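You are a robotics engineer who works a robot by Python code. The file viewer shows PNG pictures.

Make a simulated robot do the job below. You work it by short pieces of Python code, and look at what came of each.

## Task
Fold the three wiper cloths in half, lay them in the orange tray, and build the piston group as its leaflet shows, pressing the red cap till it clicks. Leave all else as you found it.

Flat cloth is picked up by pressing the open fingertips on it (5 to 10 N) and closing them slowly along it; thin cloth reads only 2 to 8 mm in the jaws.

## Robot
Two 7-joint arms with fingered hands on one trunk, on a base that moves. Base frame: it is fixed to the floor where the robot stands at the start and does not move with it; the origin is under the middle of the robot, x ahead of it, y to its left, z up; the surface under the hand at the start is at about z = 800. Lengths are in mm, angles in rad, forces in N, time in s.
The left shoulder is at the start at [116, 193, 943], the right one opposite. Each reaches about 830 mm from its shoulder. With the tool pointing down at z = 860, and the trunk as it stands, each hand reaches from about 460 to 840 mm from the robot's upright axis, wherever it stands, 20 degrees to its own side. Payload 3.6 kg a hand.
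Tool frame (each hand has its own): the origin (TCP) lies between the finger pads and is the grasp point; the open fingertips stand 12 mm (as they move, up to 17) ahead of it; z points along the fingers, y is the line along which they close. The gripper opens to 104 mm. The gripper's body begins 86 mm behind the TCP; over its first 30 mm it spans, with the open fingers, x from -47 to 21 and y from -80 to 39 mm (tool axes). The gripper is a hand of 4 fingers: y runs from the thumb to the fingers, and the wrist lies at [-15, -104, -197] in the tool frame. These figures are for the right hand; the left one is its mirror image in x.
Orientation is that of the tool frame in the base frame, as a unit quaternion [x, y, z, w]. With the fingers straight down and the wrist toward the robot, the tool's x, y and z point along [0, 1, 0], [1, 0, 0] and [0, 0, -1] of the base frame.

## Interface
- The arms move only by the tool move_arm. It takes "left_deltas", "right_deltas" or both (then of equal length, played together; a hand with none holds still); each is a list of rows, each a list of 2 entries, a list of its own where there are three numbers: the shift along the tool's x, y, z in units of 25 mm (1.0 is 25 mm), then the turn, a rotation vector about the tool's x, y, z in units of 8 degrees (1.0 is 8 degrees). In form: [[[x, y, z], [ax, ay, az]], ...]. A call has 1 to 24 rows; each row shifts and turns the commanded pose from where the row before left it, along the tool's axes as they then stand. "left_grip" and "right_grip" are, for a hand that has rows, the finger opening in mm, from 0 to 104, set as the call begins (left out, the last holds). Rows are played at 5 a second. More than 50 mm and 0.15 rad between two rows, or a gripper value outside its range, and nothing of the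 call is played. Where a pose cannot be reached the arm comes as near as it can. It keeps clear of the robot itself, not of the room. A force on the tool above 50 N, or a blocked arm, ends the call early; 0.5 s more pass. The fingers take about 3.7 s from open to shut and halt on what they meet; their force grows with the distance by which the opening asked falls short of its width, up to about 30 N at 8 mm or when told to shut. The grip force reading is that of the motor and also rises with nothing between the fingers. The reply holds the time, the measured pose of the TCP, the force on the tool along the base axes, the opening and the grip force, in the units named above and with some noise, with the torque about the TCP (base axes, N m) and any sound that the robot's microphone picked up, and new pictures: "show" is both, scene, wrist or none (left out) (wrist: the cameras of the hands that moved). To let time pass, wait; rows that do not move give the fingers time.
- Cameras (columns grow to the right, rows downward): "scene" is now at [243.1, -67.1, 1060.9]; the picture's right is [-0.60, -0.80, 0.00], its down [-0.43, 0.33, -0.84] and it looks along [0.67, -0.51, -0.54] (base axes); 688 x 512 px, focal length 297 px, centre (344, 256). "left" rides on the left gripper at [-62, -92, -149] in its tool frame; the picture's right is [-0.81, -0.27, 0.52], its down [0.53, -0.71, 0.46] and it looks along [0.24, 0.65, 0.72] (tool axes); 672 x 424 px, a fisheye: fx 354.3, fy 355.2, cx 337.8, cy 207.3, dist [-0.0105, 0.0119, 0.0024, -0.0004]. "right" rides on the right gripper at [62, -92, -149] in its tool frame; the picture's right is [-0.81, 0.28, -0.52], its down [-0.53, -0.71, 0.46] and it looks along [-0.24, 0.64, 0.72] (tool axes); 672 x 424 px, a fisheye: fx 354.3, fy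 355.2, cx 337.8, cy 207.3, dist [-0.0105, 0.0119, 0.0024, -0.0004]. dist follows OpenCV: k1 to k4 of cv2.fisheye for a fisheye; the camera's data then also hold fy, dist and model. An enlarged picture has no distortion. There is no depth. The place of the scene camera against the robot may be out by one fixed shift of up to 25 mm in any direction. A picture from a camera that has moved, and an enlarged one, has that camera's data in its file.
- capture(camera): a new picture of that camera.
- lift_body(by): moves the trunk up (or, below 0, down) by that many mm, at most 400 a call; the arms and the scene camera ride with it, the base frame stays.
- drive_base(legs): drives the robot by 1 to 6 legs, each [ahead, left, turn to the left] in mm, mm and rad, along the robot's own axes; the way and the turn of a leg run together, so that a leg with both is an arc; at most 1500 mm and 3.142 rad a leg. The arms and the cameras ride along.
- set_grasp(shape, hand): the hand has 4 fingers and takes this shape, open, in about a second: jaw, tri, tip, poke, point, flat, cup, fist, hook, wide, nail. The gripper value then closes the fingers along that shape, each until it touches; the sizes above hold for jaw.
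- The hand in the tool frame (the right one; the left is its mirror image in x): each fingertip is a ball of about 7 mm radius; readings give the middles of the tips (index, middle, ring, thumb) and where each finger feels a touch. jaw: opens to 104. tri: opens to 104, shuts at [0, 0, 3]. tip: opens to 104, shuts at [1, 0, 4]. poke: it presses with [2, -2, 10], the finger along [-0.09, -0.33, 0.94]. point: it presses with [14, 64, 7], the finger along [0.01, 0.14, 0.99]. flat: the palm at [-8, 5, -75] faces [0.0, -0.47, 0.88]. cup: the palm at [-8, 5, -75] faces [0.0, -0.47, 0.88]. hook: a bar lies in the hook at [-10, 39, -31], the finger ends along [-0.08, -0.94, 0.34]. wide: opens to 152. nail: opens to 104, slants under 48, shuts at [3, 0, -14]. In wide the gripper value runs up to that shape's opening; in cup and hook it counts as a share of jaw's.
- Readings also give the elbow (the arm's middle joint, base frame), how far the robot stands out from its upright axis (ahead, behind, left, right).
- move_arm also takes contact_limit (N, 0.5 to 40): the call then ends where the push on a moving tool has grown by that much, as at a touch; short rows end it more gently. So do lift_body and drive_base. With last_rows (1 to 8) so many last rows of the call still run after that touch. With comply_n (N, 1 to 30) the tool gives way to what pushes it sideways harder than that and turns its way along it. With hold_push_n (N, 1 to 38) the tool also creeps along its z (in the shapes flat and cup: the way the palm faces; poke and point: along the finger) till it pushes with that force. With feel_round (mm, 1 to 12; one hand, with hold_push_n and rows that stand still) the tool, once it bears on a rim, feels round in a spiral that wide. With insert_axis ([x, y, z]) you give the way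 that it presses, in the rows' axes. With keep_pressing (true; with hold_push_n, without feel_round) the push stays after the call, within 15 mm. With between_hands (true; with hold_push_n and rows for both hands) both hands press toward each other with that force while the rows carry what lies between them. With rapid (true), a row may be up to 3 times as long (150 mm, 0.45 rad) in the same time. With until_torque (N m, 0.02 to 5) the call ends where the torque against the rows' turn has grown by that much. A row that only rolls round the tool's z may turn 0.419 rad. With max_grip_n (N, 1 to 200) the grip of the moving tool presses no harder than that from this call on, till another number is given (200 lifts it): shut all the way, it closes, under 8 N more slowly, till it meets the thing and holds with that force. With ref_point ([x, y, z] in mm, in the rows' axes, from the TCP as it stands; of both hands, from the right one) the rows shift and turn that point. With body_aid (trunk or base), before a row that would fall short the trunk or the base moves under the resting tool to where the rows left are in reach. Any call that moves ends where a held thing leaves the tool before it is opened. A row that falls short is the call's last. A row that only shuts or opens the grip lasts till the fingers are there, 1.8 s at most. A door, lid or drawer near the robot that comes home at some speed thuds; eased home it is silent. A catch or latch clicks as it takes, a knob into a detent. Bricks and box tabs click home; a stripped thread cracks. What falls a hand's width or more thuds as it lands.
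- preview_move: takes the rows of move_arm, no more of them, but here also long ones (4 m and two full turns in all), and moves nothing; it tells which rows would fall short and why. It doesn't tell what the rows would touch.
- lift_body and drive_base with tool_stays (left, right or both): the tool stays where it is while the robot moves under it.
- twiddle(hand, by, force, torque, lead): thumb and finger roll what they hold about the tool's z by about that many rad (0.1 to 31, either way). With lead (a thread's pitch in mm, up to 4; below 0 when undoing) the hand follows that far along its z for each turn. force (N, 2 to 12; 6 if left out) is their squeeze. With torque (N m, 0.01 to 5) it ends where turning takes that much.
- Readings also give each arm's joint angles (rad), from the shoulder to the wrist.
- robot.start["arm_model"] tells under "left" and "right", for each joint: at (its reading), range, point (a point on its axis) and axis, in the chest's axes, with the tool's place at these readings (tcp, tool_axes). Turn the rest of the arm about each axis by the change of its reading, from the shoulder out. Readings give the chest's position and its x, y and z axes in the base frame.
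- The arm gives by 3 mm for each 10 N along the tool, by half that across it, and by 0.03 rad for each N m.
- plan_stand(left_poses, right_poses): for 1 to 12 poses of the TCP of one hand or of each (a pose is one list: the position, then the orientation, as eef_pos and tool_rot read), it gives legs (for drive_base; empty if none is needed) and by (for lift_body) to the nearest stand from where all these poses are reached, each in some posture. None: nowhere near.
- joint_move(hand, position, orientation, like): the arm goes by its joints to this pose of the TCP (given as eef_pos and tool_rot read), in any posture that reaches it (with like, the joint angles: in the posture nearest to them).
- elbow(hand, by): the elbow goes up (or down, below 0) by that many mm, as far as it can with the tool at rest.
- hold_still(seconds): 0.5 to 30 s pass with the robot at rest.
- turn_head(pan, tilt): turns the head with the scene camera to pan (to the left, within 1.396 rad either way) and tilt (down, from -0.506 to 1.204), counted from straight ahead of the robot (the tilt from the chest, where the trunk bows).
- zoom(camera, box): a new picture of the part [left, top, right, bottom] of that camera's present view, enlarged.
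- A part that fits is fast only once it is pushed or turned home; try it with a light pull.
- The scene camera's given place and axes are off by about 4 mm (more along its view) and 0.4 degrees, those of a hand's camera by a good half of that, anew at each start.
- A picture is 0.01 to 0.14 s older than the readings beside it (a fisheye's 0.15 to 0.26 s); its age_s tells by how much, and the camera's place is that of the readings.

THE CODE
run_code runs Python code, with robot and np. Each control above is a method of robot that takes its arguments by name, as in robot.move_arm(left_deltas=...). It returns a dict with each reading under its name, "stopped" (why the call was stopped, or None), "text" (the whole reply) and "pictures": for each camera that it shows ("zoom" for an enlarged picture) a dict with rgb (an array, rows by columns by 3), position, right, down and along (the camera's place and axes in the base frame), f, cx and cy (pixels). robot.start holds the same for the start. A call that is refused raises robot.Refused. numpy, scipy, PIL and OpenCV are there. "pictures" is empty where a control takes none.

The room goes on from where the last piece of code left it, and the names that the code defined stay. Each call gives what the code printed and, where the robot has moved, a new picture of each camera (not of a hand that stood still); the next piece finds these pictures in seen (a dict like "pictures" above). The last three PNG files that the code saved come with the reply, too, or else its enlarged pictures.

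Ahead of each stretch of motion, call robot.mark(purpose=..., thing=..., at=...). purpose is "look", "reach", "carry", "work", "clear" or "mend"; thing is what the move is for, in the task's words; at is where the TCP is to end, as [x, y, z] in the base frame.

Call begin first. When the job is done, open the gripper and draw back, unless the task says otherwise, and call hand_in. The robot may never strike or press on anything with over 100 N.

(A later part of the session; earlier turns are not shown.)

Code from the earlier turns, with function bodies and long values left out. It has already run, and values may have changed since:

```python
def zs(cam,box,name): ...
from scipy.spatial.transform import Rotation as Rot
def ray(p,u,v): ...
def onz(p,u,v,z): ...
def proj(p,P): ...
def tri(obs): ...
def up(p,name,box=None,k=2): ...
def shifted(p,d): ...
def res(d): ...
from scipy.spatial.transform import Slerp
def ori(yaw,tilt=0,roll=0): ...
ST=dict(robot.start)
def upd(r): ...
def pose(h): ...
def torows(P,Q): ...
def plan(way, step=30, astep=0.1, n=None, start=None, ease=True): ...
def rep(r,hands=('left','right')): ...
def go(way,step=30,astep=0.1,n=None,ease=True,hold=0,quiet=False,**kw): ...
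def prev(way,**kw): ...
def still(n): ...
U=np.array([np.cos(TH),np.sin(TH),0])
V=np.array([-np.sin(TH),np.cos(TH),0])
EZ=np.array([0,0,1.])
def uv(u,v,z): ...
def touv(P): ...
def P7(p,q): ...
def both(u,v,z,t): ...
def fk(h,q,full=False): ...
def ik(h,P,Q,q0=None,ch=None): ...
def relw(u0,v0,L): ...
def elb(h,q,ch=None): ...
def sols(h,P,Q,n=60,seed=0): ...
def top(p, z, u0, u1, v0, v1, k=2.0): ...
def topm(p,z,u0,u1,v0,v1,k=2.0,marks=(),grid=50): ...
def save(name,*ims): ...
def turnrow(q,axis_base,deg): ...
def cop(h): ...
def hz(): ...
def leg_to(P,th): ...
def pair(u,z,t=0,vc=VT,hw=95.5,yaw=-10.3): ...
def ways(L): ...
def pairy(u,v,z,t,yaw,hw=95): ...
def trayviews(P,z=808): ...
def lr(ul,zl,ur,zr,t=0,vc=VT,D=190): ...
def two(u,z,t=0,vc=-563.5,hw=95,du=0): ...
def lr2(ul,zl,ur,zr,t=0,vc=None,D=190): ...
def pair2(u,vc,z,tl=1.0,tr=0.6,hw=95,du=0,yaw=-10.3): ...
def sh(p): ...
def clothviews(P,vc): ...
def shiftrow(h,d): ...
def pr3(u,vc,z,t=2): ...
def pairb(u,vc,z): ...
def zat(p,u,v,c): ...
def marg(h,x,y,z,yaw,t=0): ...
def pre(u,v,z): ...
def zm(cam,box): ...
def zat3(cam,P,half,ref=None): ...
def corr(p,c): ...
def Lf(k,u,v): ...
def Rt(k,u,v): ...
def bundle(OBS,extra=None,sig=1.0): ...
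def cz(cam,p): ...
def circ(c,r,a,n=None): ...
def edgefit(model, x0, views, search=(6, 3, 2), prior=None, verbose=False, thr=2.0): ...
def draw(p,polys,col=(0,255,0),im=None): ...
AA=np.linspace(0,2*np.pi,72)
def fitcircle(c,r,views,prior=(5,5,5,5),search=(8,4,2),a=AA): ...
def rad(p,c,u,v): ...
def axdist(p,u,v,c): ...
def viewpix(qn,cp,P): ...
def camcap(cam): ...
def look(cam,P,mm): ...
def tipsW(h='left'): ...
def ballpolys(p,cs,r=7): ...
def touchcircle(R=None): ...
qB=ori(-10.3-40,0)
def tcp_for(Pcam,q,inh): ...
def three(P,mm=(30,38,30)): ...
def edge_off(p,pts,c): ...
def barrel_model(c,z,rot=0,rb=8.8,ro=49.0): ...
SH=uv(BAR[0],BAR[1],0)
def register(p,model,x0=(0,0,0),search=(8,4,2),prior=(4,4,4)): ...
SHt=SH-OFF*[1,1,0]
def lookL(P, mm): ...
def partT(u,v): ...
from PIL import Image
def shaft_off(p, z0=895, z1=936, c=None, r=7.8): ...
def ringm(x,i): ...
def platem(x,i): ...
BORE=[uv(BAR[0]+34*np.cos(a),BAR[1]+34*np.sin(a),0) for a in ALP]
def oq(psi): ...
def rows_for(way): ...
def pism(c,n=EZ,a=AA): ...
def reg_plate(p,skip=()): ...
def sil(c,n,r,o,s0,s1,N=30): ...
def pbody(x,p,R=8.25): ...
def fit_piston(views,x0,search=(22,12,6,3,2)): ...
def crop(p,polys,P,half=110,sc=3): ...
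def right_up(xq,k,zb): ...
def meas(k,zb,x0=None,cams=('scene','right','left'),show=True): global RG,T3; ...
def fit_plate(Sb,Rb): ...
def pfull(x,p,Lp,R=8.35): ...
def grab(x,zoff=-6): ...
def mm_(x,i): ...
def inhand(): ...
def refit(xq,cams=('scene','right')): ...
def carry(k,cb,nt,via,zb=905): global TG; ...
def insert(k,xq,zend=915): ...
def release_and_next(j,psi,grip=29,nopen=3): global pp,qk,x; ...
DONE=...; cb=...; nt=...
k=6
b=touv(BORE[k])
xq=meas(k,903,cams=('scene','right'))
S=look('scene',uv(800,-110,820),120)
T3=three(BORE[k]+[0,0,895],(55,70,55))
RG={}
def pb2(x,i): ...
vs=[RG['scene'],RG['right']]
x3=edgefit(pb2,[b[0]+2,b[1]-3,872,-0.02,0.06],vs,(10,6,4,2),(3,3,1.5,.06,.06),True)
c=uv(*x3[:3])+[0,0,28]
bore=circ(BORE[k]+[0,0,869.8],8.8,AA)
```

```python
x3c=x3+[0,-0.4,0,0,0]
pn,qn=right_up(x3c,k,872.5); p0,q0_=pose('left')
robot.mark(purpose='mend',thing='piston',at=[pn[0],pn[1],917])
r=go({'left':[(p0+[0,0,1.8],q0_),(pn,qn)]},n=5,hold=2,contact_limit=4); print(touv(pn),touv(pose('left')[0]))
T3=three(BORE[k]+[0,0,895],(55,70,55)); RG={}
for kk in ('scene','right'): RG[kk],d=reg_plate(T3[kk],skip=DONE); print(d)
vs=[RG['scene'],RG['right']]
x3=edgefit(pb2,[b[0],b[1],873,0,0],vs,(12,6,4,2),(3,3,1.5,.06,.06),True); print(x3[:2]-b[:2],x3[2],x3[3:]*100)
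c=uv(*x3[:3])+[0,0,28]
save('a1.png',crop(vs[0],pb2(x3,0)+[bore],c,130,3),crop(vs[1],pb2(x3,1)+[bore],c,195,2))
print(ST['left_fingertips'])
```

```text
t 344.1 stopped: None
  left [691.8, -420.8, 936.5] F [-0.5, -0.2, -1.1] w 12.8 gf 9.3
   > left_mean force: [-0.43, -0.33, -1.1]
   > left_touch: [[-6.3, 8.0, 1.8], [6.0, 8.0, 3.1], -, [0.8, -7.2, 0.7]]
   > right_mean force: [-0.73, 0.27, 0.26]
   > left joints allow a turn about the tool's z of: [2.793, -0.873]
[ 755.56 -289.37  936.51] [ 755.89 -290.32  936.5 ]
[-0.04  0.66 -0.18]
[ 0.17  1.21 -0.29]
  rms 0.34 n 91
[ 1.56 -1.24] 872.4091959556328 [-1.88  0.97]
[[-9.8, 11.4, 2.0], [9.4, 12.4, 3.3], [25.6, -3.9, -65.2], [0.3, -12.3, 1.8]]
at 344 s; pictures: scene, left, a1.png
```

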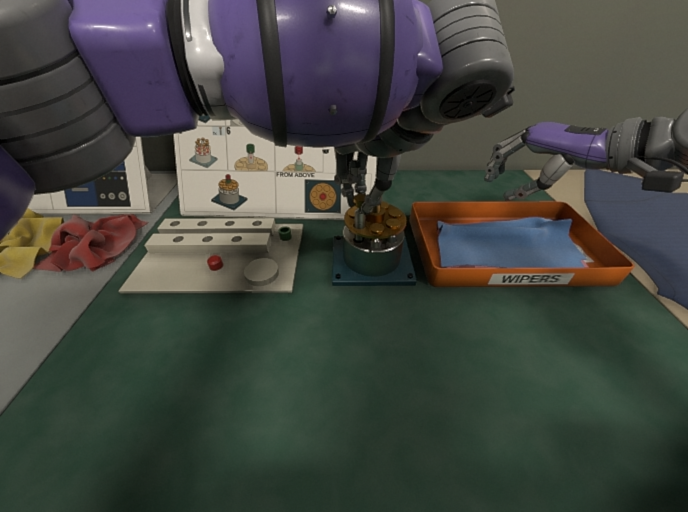

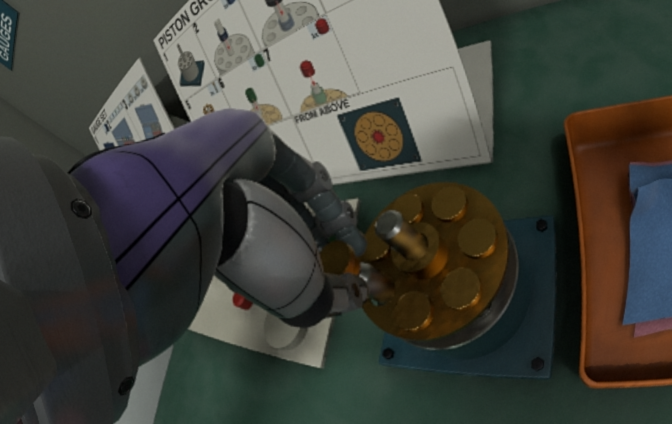

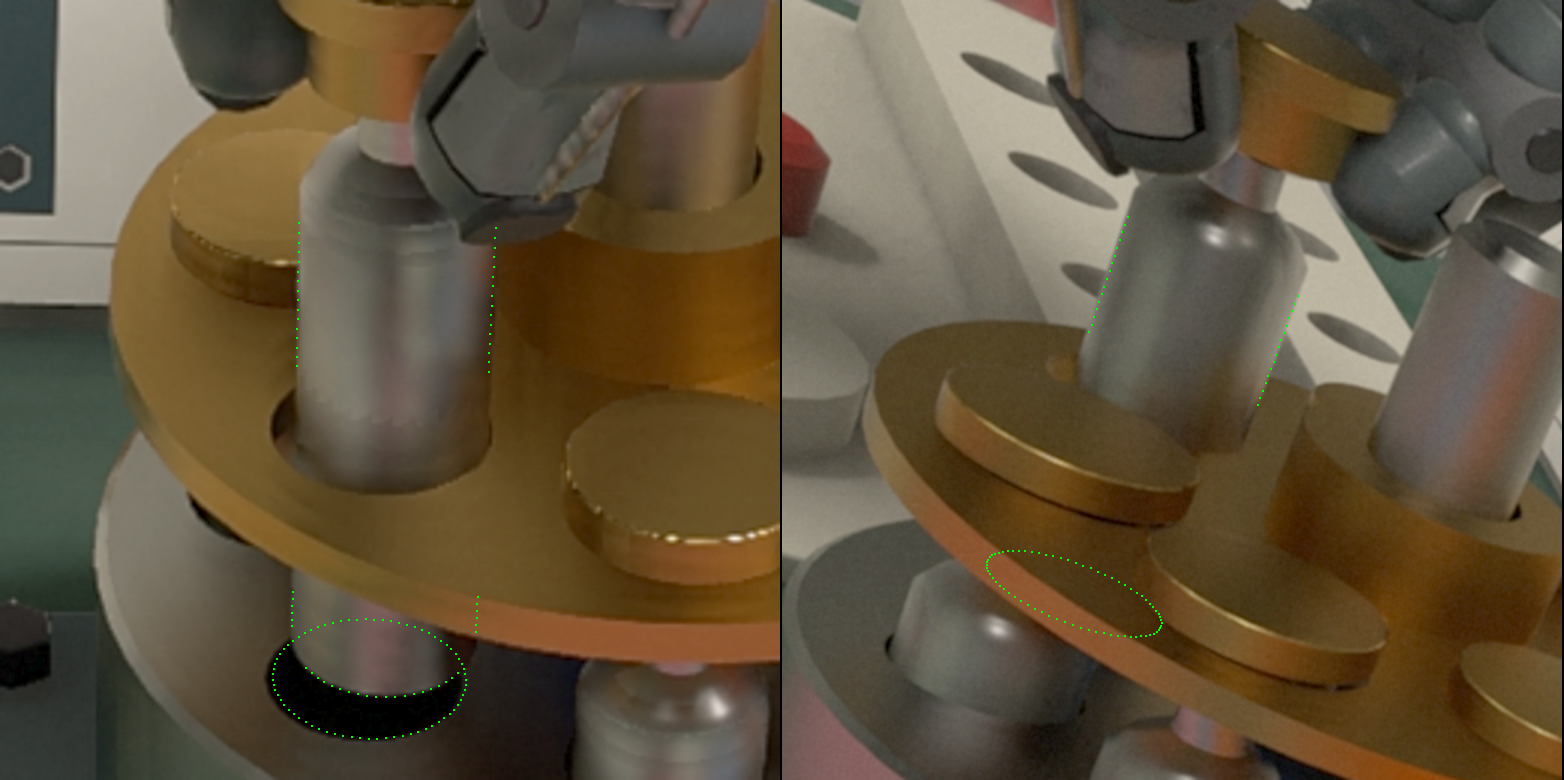

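```python
x3c=(x3+[-0.2,-0.4,0,0,0])*[1,1,1,.5,.7]
pn,qn=right_up(x3c,k,872.6)
robot.mark(purpose='carry',thing='piston',at=[pn[0],pn[1],917])
r=go({'left':[(pn,qn)]},n=2,hold=1,contact_limit=4,quiet=True); print(touv(pn),touv(pose('left')[0]))
pn2=pose('left')[0]
r=go({'left':[(np.r_[pn2[:2],917],pose('left')[1])]},step=4,contact_limit=3)
S=look('scene',BORE[k]+[0,0,890],70); R_=look('right',BORE[k]+[0,0,890],55)
save('a3.png',S['rgb'],R_['rgb'])
```

```text
[ 755.16 -289.14  936.7 ] [ 754.76 -289.11  936.1 ]
t 346.7 stopped: None
  left [690.8, -418.6, 917.2] F [0.0, -0.4, -0.9] w 12.8 gf 8.9
   > left_touch: [[-6.6, 7.4, 2.2], [6.3, 8.6, 3.3], -, [0.7, -7.1, 0.7]]
   > left joints allow a turn about the tool's z of: [2.793, -0.873]
at 347 s; pictures: scene, left, a3.png
```

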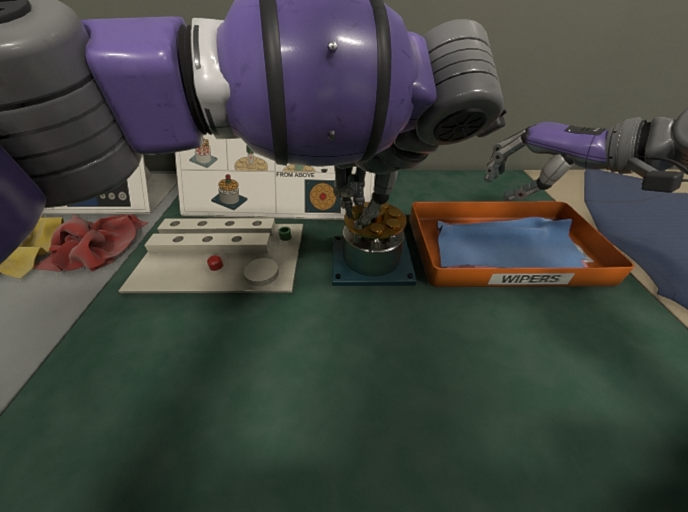

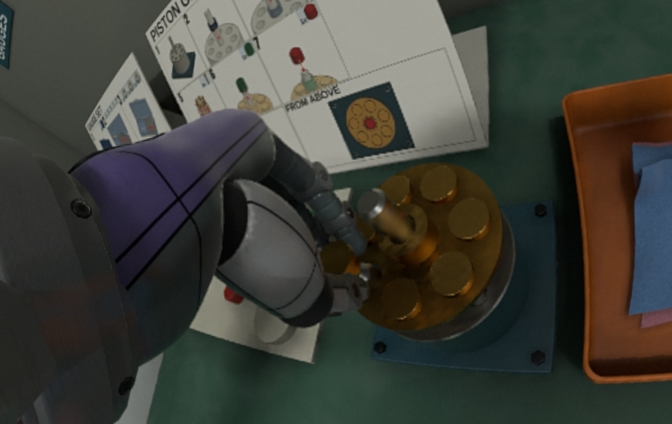

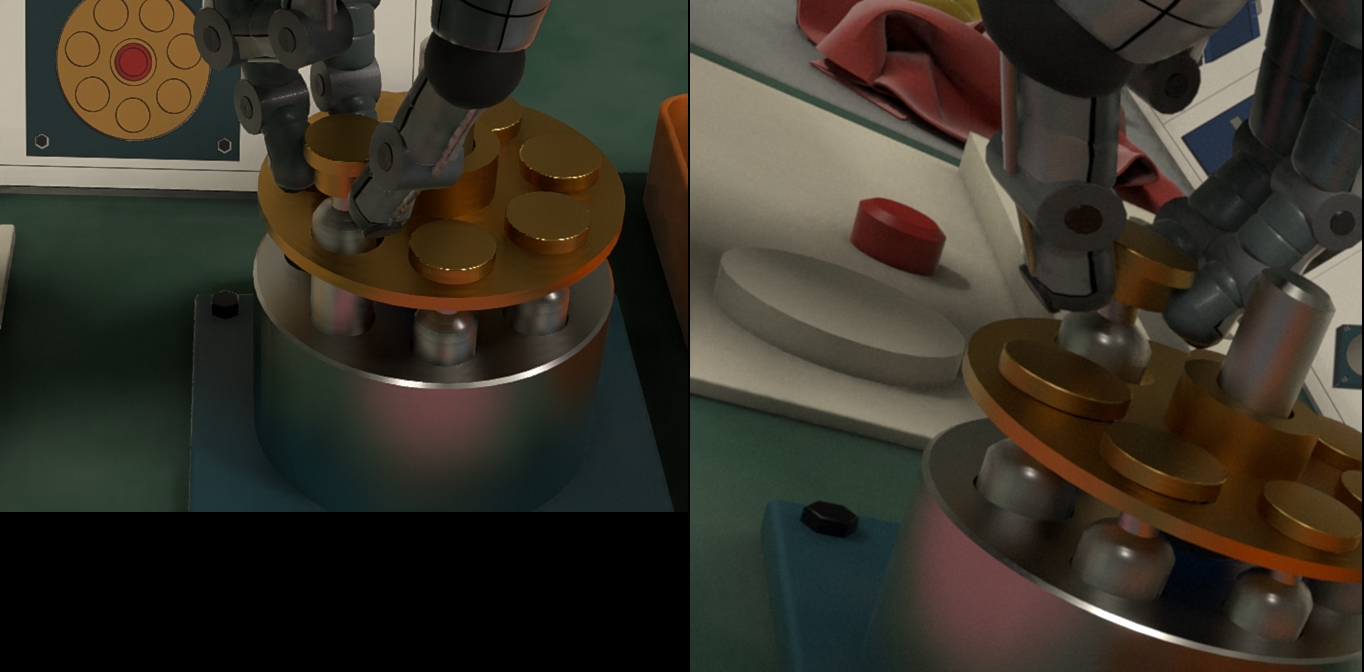

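```python
S_=look('scene',uv(800,-110,820),120)
p0,q_=pose('left')
robot.mark(purpose='clear',thing='piston',at=[p0[0],p0[1],957])
r=upd(robot.move_arm(left_deltas=still(3),left_grip=30)); rep(r,['left'])
qk=oq(-10); INS=np.array([0.3,1.1,0])
pp=partT(841.6,-150.9)+U*0.4-qk.apply(INS)
robot.mark(purpose='reach',thing='green sleeve',at=list(pp+[0,0,845]))
S=Slerp([0,1],Rot.concatenate([q_,qk]))
way=[(np.r_[p0[:2],937],q_),(np.r_[p0[:2],957],q_),(uv(785,-235,958),S(.45)),(uv(832,-160,900),S(.92)),(pp+[0,0,862],qk),(pp+[0,0,845],qk)]
r=go({'left':way},step=30,hold=1)
l=lookL(pp+[0,0,820],45)
x=fitcircle(pp+qk.apply(INS)+[0,0,824.5],11.9,[l],prior=(4,4,0.3,0.3),search=(14,6,3)); print(x,touv(partT(841.6,-150.9)))
save('a1.png',draw(l,[circ(uv(*x[:3]),11.9,AA),circ(uv(*x[:3]),8.35,AA),circ(uv(x[0],x[1],805.4),11.9,AA)]))
Sb=look('scene',np.array([SH[0],SH[1],895]),65); Rb=look('right',np.array([SH[0],SH[1],895]),60)
save('a2.png',Sb['rgb'],Rb['rgb'])
```

```text
t 348.3 stopped: None
  left [690.7, -418.7, 917.3] F [-0.3, -0.2, 0.2] w 31.9 gf 0.1
   > left_mean force: [-0.24, -0.3, -0.35]
   > right_mean force: [-0.74, 0.29, 0.25]
   > left joints allow a turn about the tool's z of: [2.793, -0.873]
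t 351.3 stopped: None
  left [798.9, -296.0, 844.9] F [-0.3, 0.0, 0.1] w 31.6 gf 0.0
   > left joints allow a turn about the tool's z of: [1.396, -1.745]
[ 841.67 -148.9   824.5    11.84] [ 840.2 -148.1    0. ]
at 351 s; pictures: scene, left, a1.png, a2.png
```

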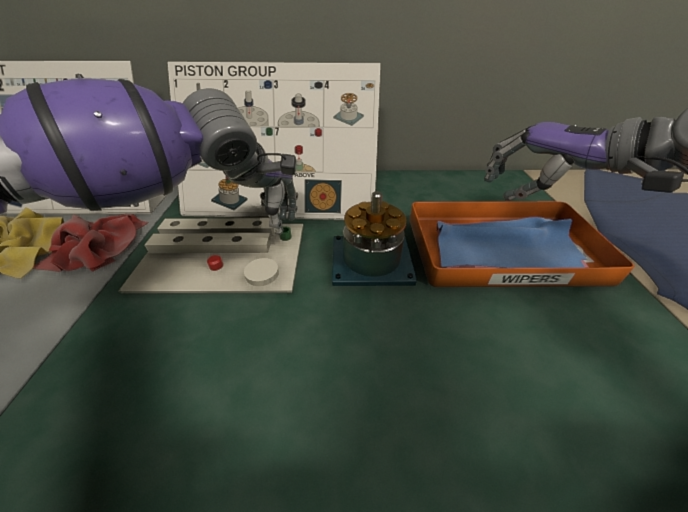

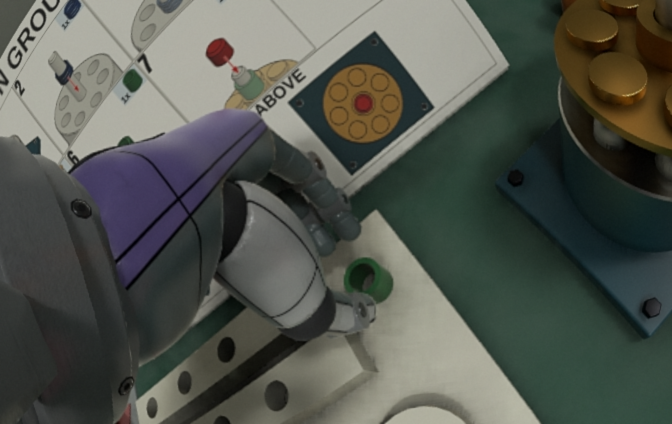

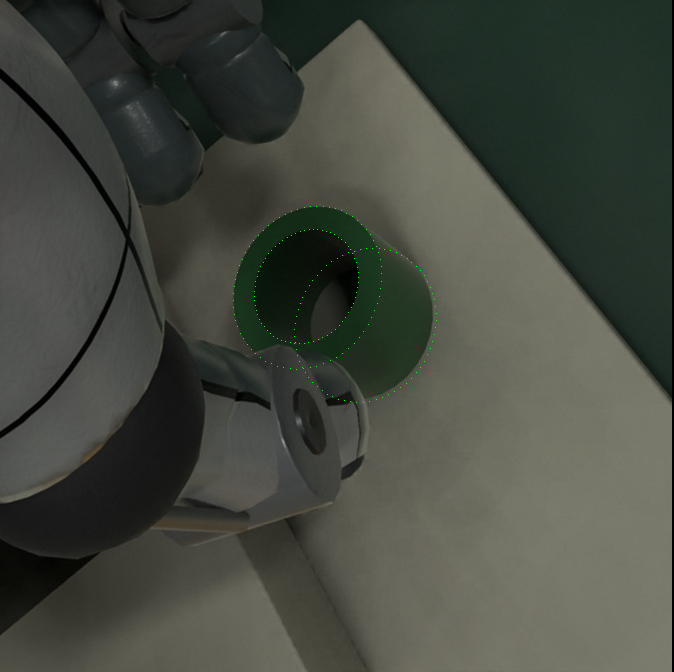

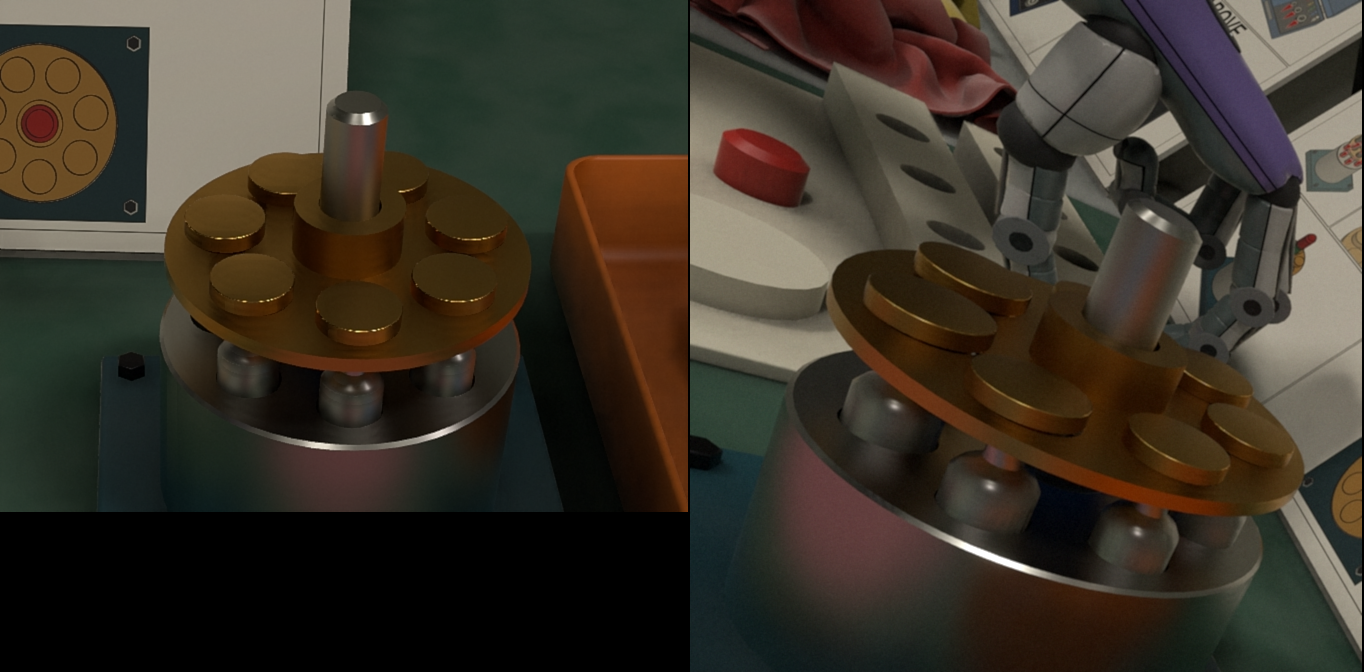

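```python
g=uv(x[0],x[1],821.5)-qk.apply([0.3,1.3,0])
robot.mark(purpose='reach',thing='green sleeve',at=list(g))
r=go({'left':[(g+[0,0,14],qk),(g,qk)]},step=5,contact_limit=3)
print(touv(pose('left')[0]),touv(g), r.get('left_touch'))
if not r['stopped']:
    r=upd(robot.move_arm(left_deltas=still(4),left_grip=15,max_grip_n=8)); rep(r,['left'])
    print(ST['left_fingertips'], r.get('left_touch'))
p,q=pose('left'); l=lookL(p+[0,0,-5],45)
def slm(x,i,h=19,R=11.9,ri=8.35):
    c=uv(*x[:3]); n=EZ+U*x[3]+V*x[4]; n/=np.linalg.norm(n); o=vs[i]['position']
    d=touv(o)-touv(c); a0=np.arctan2(d[1],d[0])
    return [circ(c,R,AA,n),circ(c,ri,AA,n),circ(c-n*h,R,a0+np.linspace(-1.3,1.3,30),n)]
vs=[l]
xs=edgefit(slm,[x[0],x[1],824.5,0,0],vs,(12,6,3,2),(2,2,.5,.03,.03),True); print(xs); inh=q.inv().apply(uv(*xs[:3])-p); print(inh)
save('a1.png',draw(l,slm(xs,0)))
```

```text
t 353.1 stopped: None
  left [799.9, -297.0, 821.5] F [0.1, -0.2, 0.0] w 31.6 gf 0.1
   > left joints allow a turn about the tool's z of: [1.396, -1.745]
[ 840.11 -149.19  821.5 ] [ 840.33 -148.97  821.5 ] None
t 354.8 stopped: None
  left [799.9, -297.0, 821.6] F [-0.1, -0.3, 0.3] w 19.7 gf 5.8
   > left_mean force: [-0.05, -0.2, 0.21]
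   > left_touch: [[-5.4, 10.1, 3.7], [6.4, 11.0, 3.7], -, [0.4, -10.4, 3.5]]
   > right_mean force: [-0.95, 0.31, 0.25]
   > left joints allow a turn about the tool's z of: [1.396, -1.745]
[[-8.6, 16.0, 4.3], [8.7, 16.0, 4.0], [25.2, -5.5, -62.3], [0.1, -16.2, 1.7]] [[-5.4, 10.1, 3.7], [6.4, 11.0, 3.7], None, [0.4, -10.4, 3.5]]
  rms 0.47 n 149
[ 842.89 -148.9   824.38   -0.01   -0.02]
[ 0.77  2.68 -2.78]
at 355 s; pictures: scene, left, a1.png
```

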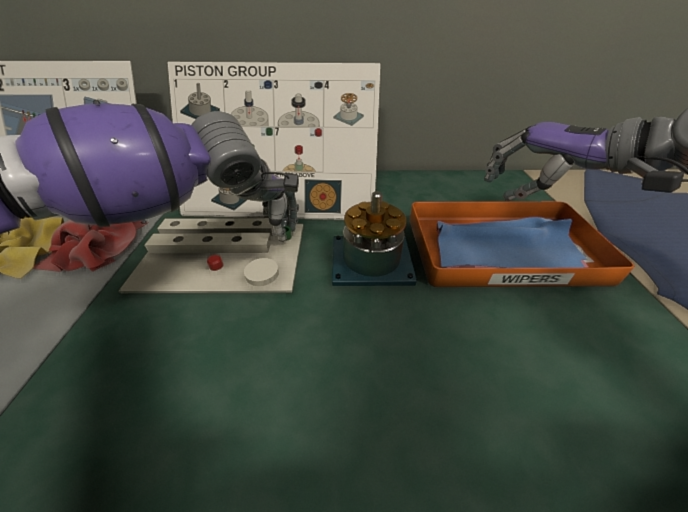

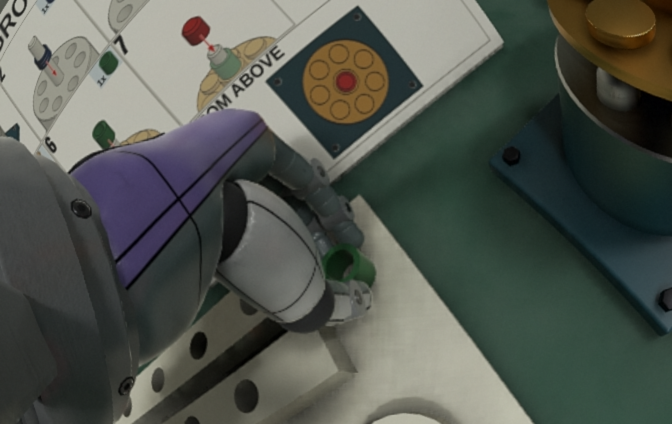

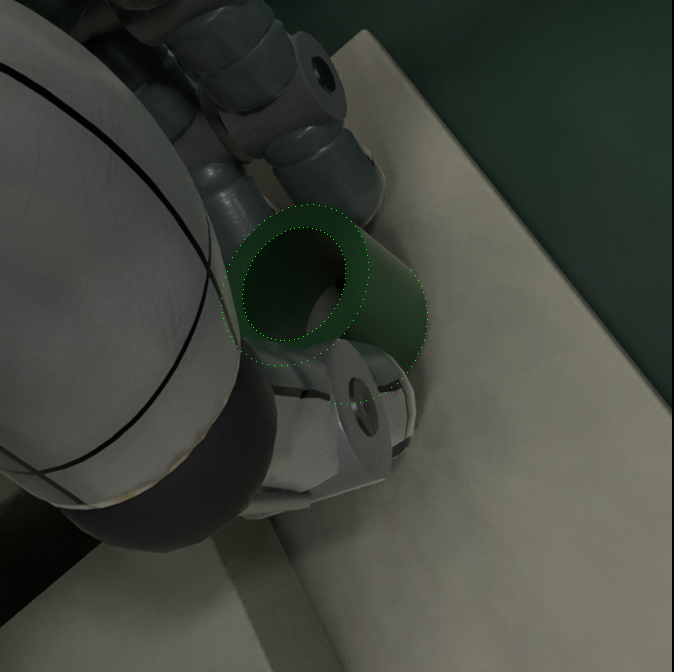

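```python
p0,_=pose('left')
TG=np.array([SHt[0],SHt[1],961])-qB.apply([0.3,1.5,0])
robot.mark(purpose='carry',thing='green sleeve',at=[TG[0],TG[1],926])
way=[(p0+[0,0,28],qk),(uv(828,-175,920),oq(-20)),(uv(795,-270,976),oq(-37)),(TG+[0,0,11],qB),(TG,qB)]
r=go({'left':way},step=26,hold=2); print(touv(TG),touv(pose('left')[0]))
def on_shaft(h,R,ri,z0,shz=(914,936)):
    global T3,vs
    T3=three(np.array([SH[0],SH[1],946]),(40,45,40)); vs=[]
    for kk in ('scene','right'):
        xo,n=shaft_off(T3[kk],*shz); print(kk,xo); vs.append(shifted(T3[kk],-n*xo[0]))
    def m(x,i):
        c=uv(*x[:3]); n=EZ+U*x[3]+V*x[4]; n/=np.linalg.norm(n); o=vs[i]['position']
        d=touv(o)-touv(c); a0=np.arctan2(d[1],d[0])
        return [circ(c,R,a0+np.linspace(-1.4,1.4,40),n),circ(c+n*h,ri,AA,n)]+sil(c,n,R,o,1,h-3,12)
    x=edgefit(m,[*touv(SH)[:2],z0,0,0],vs,(14,8,4,2),(3,3,3,.06,.06),True,thr=1.0); print('off',x[:2]-touv(SH)[:2],x[2],x[3:]*100)
    c=uv(*x[:3]); top=[circ(np.array([SH[0],SH[1],940.1]),7.8,AA)]
    save('a1.png',crop(vs[0],m(x,0)+top,c+[0,0,3],100,4),crop(vs[1],m(x,1)+top,c+[0,0,3],200,2))
    return x
xs=on_shaft(19,11.9,8.35,946.5)
```

```text
t 357.9 stopped: None
  left [707.9, -447.0, 961.6] F [-0.3, -0.2, -0.1] w 19.7 gf 5.7
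   > left_mean force: [-0.2, -0.35, -0.3]
   > left_touch: [[-5.8, 11.0, 2.8], [6.4, 11.2, 3.6], -, [-0.2, -11.0, 2.8]]
   > right_mean force: [-0.97, 0.37, 0.06]
   > left joints allow a turn about the tool's z of: [1.222, -1.92]
[ 777.19 -313.05  961.  ] [ 776.42 -313.22  961.6 ]
scene [0.2  7.93]
right [-0.3  8. ]
  rms 0.6 n 188
off [-0.64  0.44] 947.8045645708938 [-0.35 -2.61]
at 358 s; pictures: scene, left, a1.png
```

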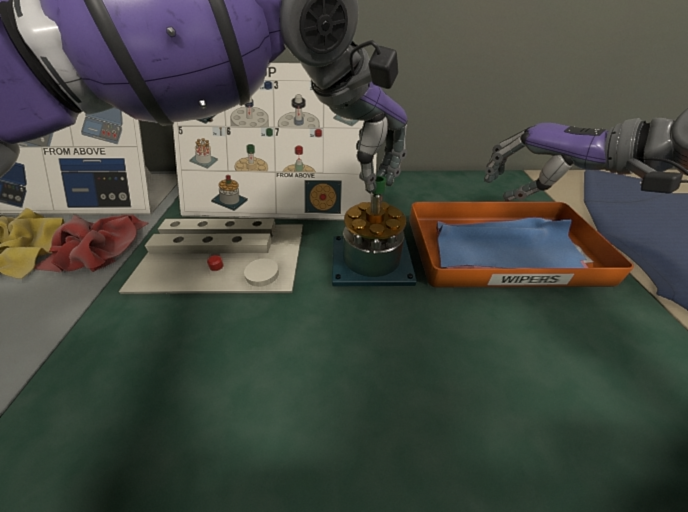

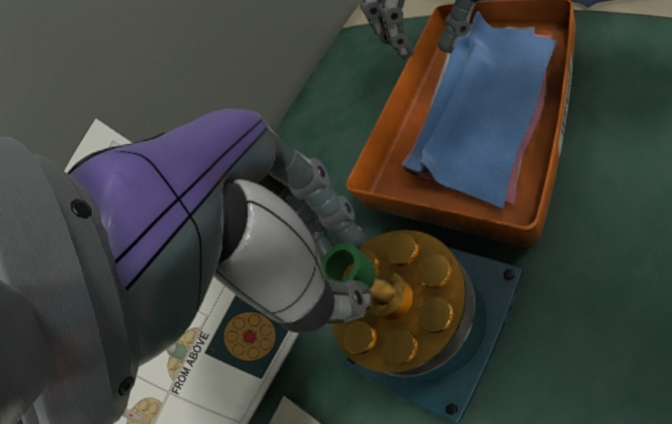

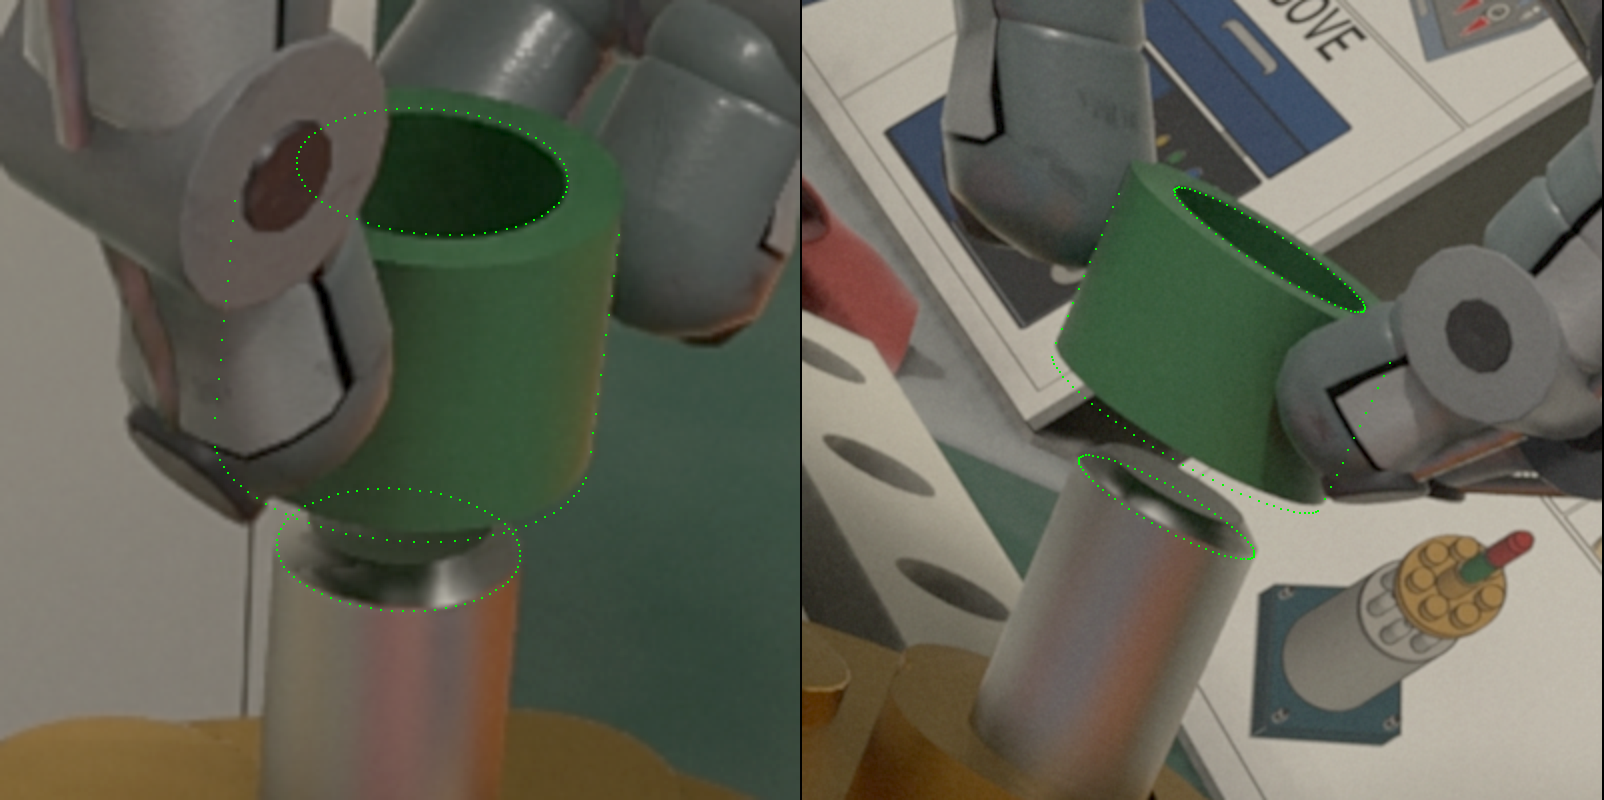

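```python
p0,q_=pose('left')
pc=p0+U*0.3-V*0.35
robot.mark(purpose='carry',thing='green sleeve',at=[pc[0],pc[1],925])
r=go({'left':[(np.r_[pc[:2],957],q_),(np.r_[pc[:2],925],q_)]},step=4.5,contact_limit=3)
print(touv(pose('left')[0]))
Sb=look('scene',np.array([SH[0],SH[1],915]),50); Rb=look('right',np.array([SH[0],SH[1],915]),40)
save('a2.png',Sb['rgb'],Rb['rgb'])
for p_ in [(783,575),(768,489),(802,365),(820,310),(0,492),(520,790),(890,740),(700,885),(740,637)]:
    print(p_,np.round(touv(onz(S_,p_[0]/2,p_[1]/2,828.5)),1),np.round(touv(onz(S_,p_[0]/2,p_[1]/2,820)),1))
```

```text
t 360.5 stopped: None
  left [708.8, -446.9, 924.8] F [-0.4, -0.4, 0.0] w 19.4 gf 5.6
   > left_touch: [[-5.4, 11.1, 3.1], [6.0, 10.5, 3.6], -, [-0.1, -10.9, 2.7]]
   > left joints allow a turn about the tool's z of: [1.222, -1.92]
[ 777.28 -312.96  924.8 ]
(783, 575) [ 774.  -132.4  828.5] [ 783.9 -129.1  820. ]
(768, 489) [ 795.8 -125.7  828.5] [ 806.2 -122.2  820. ]
(802, 365) [ 829.7 -125.   828.5] [ 840.9 -121.5  820. ]
(820, 310) [ 845.8 -125.1  828.5] [ 857.4 -121.6  820. ]
(0, 492) [794.9   0.7 828.5] [805.3   7.3 820. ]
(520, 790) [ 725.  -102.7  828.5] [733.6 -98.6 820. ]
(890, 740) [ 735.8 -155.9  828.5] [ 744.7 -153.1  820. ]
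(700, 885) [ 705.5 -133.6  828.5] [ 713.6 -130.3  820. ]
(740, 637) [ 759.1 -128.5  828.5] [ 768.6 -125.1  820. ]
at 360 s; pictures: scene, left, a2.png
```

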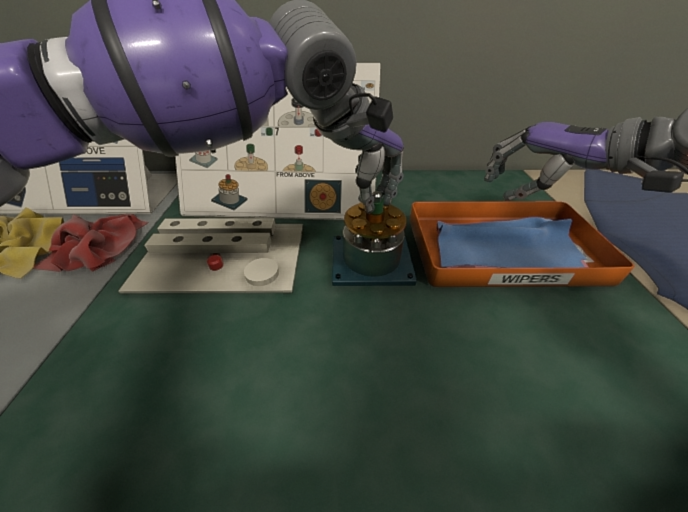

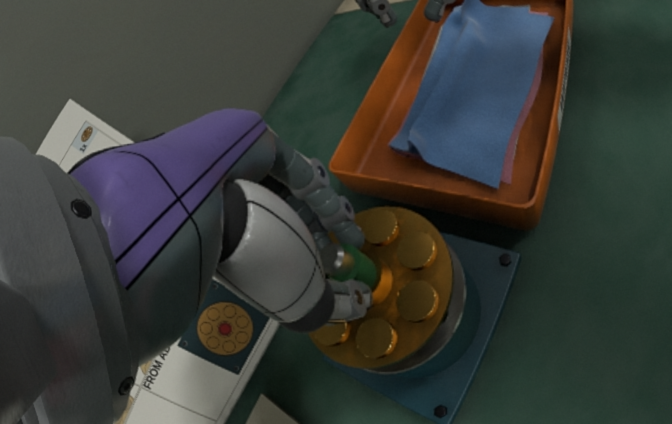

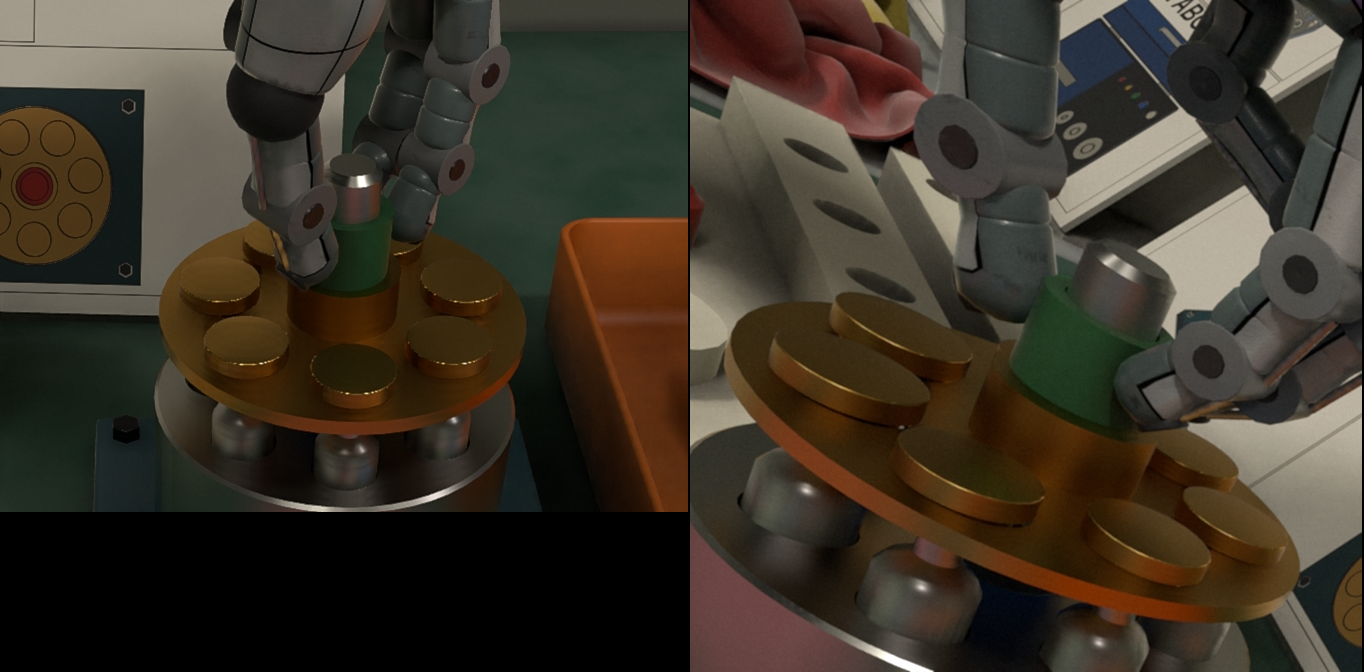

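```python
p0,q_=pose('left')
qk=oq(-75)
pp=partT(758.6,-42.3)+U*0.3-qk.apply(INS)
S=Slerp([0,1],Rot.concatenate([q_,qk]))
way=[(np.r_[p0[:2],942],q_),(np.r_[p0[:2],957],q_),(uv(770,-240,960),S(.3)),(uv(758,-75,900),S(.9)),(pp+[0,0,862],qk),(pp+[0,0,845],qk)]
tx=robot.preview_move(left_deltas=rows_for(way+[(pp+[0,0,819],qk),(pp+[0,0,900],qk),(SHt+[0,0,975],oq(-70)),(SHt+[0,0,935],oq(-70))]))['text']; print(tx)
if tx.startswith('every'):
    robot.mark(purpose='clear',thing='green sleeve',at=[p0[0],p0[1],957])
    r=upd(robot.move_arm(left_deltas=still(2),left_grip=31)); rep(r,['left'])
    robot.mark(purpose='reach',thing='red cap',at=list(pp+[0,0,845]))
    r=go({'left':way},step=30,hold=1)
    l=lookL(pp+[0,0,818],45); vs=[l]
    def capm(x,i):
        c=uv(*x[:3]); n=EZ+U*x[3]+V*x[4]; n/=np.linalg.norm(n); o=vs[i]['position']
        d=touv(o)-touv(c); a0=np.arctan2(d[1],d[0])
        return [circ(c,12.3,a0+np.linspace(-1.4,1.4,40),n),circ(c+n*x[5],12.3,AA,n),circ(c+n*x[6],x[7],AA,n)]
    c0=touv(pp+qk.apply(INS))
    xc=edgefit(capm,[c0[0],c0[1],805.4,0,0,16,19.3,9.5],vs,(12,6,3,2),(3,3,.3,.002,.002,2,2,2),True,thr=1.0); print(xc,c0)
    save('a1.png',crop(l,capm(xc,0),uv(*xc[:3])+[0,0,10],200,2))
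    Sb=look('scene',np.array([SH[0],SH[1],915]),50); Rb=look('right',np.array([SH[0],SH[1],915]),40)
    save('a2.png',Sb['rgb'],Rb['rgb'])
```

```text
every row is in reach
left fingertips at the last pose, as now bent (base frame): [[704.0, -465.0, 930.0], [720.0, -463.0, 930.0], [734.0, -439.0, 1000.0], [707.0, -431.0, 933.0]]
t 361.9 stopped: None
  left [708.8, -446.9, 924.9] F [-0.5, -0.3, 0.1] w 30.7 gf 0.0
   > left_mean force: [-0.32, -0.43, -0.01]
   > right_mean force: [-0.96, 0.35, 0.14]
   > left joints allow a turn about the tool's z of: [1.222, -1.92]
t 365.1 stopped: None
  left [738.6, -173.0, 846.3] F [-0.1, -0.1, 0.1] w 31.0 gf 0.0
   > left joints allow a turn about the tool's z of: [1.222, -4.014]
  rms 0.25 n 152
[760.02 -41.32 800.32   0.     0.    15.38  19.35   9.61] [757.5 -39.5   0. ]
at 365 s; pictures: scene, left, a1.png, a2.png
```

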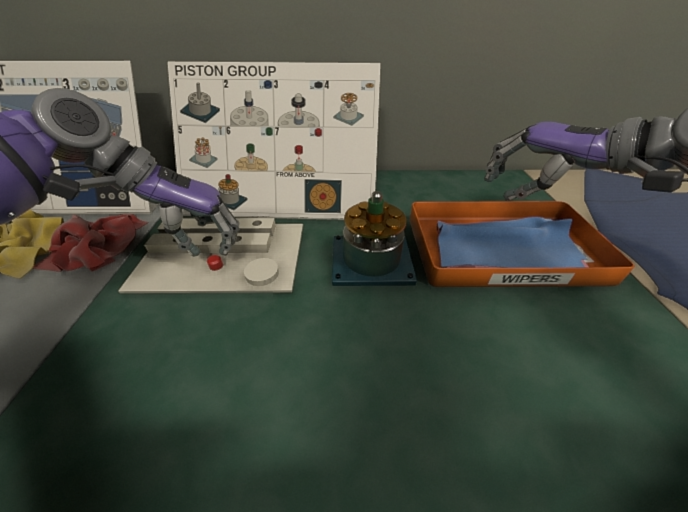

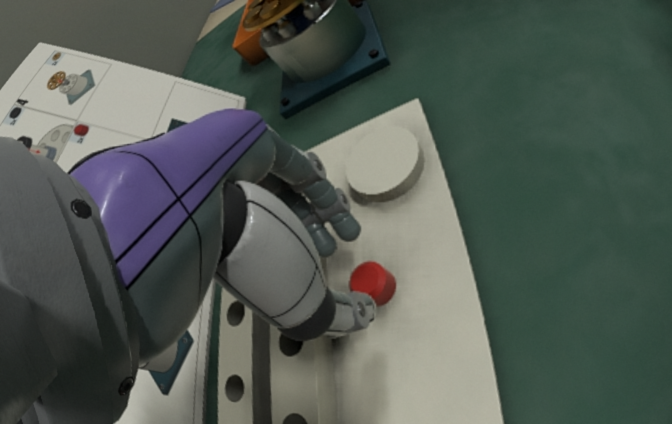

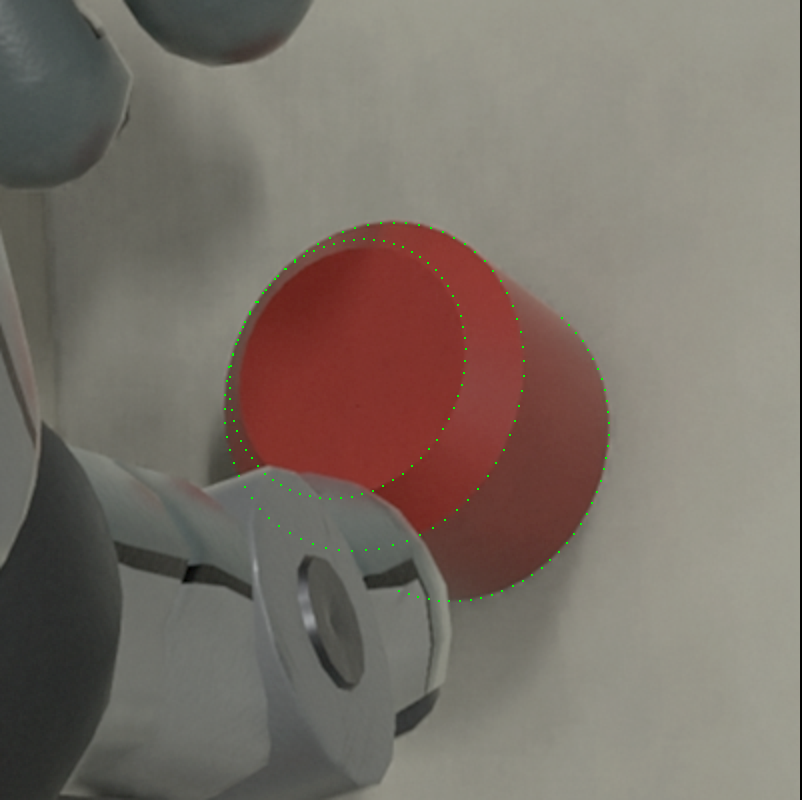

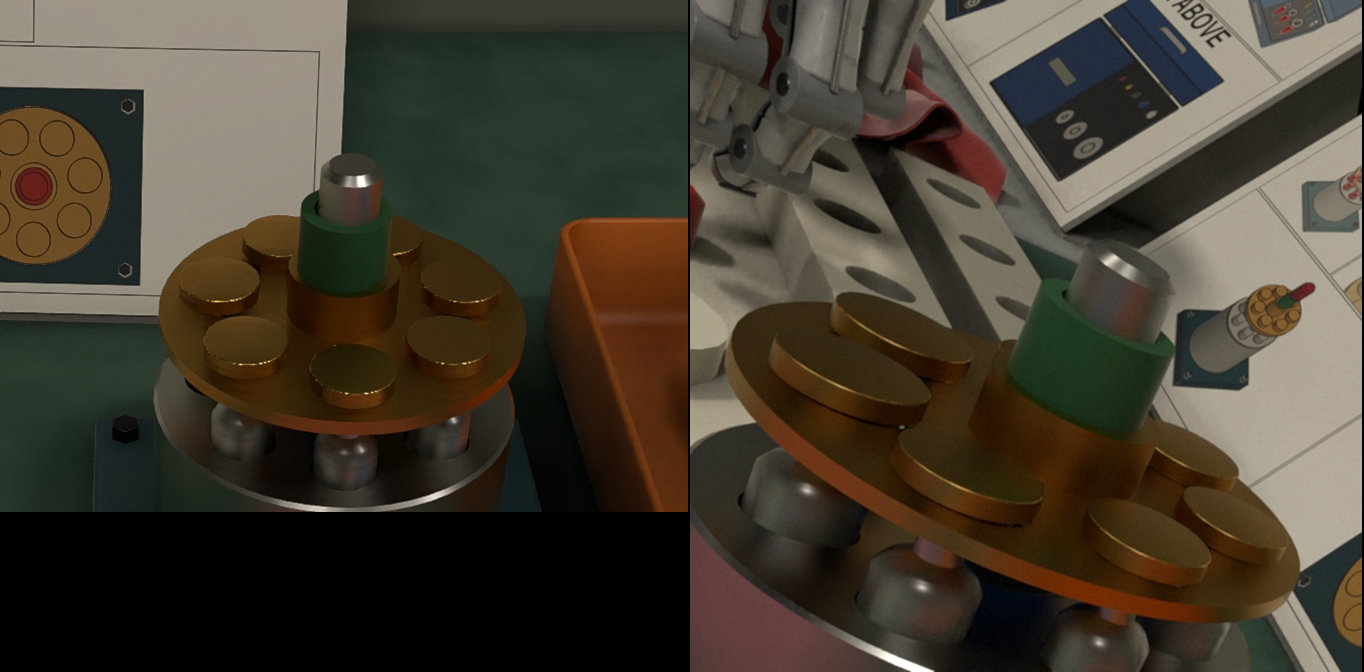

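```python
g=uv(757.8,-39.4,819.6)-qk.apply([0.2,1.4,0])
robot.mark(purpose='reach',thing='red cap',at=list(g))
r=go({'left':[(g+[0,0,14],qk),(g,qk)]},step=5,contact_limit=3)
print(touv(pose('left')[0]),touv(g), r.get('left_touch'))
if not r['stopped']:
    r=upd(robot.move_arm(left_deltas=still(4),left_grip=14,max_grip_n=10)); rep(r,['left'])
    print(ST['left_fingertips'], r.get('left_touch'))
p,q=pose('left'); l=lookL(p+[0,0,-5],45); s=look('scene',p,45)
save('a1.png',l['rgb'],s['rgb'])
```

```text
t 367.0 stopped: None
  left [738.6, -173.2, 819.7] F [0.0, -0.2, 0.1] w 31.0 gf 0.1
   > left joints allow a turn about the tool's z of: [1.222, -3.84]
[757.67 -38.35 819.7 ] [757.24 -38.1  819.6 ] None
t 368.8 stopped: None
  left [738.4, -173.2, 819.7] F [-0.2, -0.3, 0.1] w 18.6 gf 7.0
   > left_mean force: [-0.22, -0.23, 0.2]
   > left_touch: [[-6.5, 10.7, 3.2], [5.8, 10.3, 3.0], -, [-0.2, -10.7, 2.6]]
   > right_mean force: [-0.78, 0.37, 0.26]
   > left joints allow a turn about the tool's z of: [1.222, -3.84]
[[-9.5, 15.0, 3.4], [9.4, 13.7, 3.9], [24.3, -5.6, -64.0], [-0.6, -17.4, 2.6]] [[-6.5, 10.7, 3.2], [5.8, 10.3, 3.0], None, [-0.2, -10.7, 2.6]]
at 369 s; pictures: scene, left, a1.png
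```

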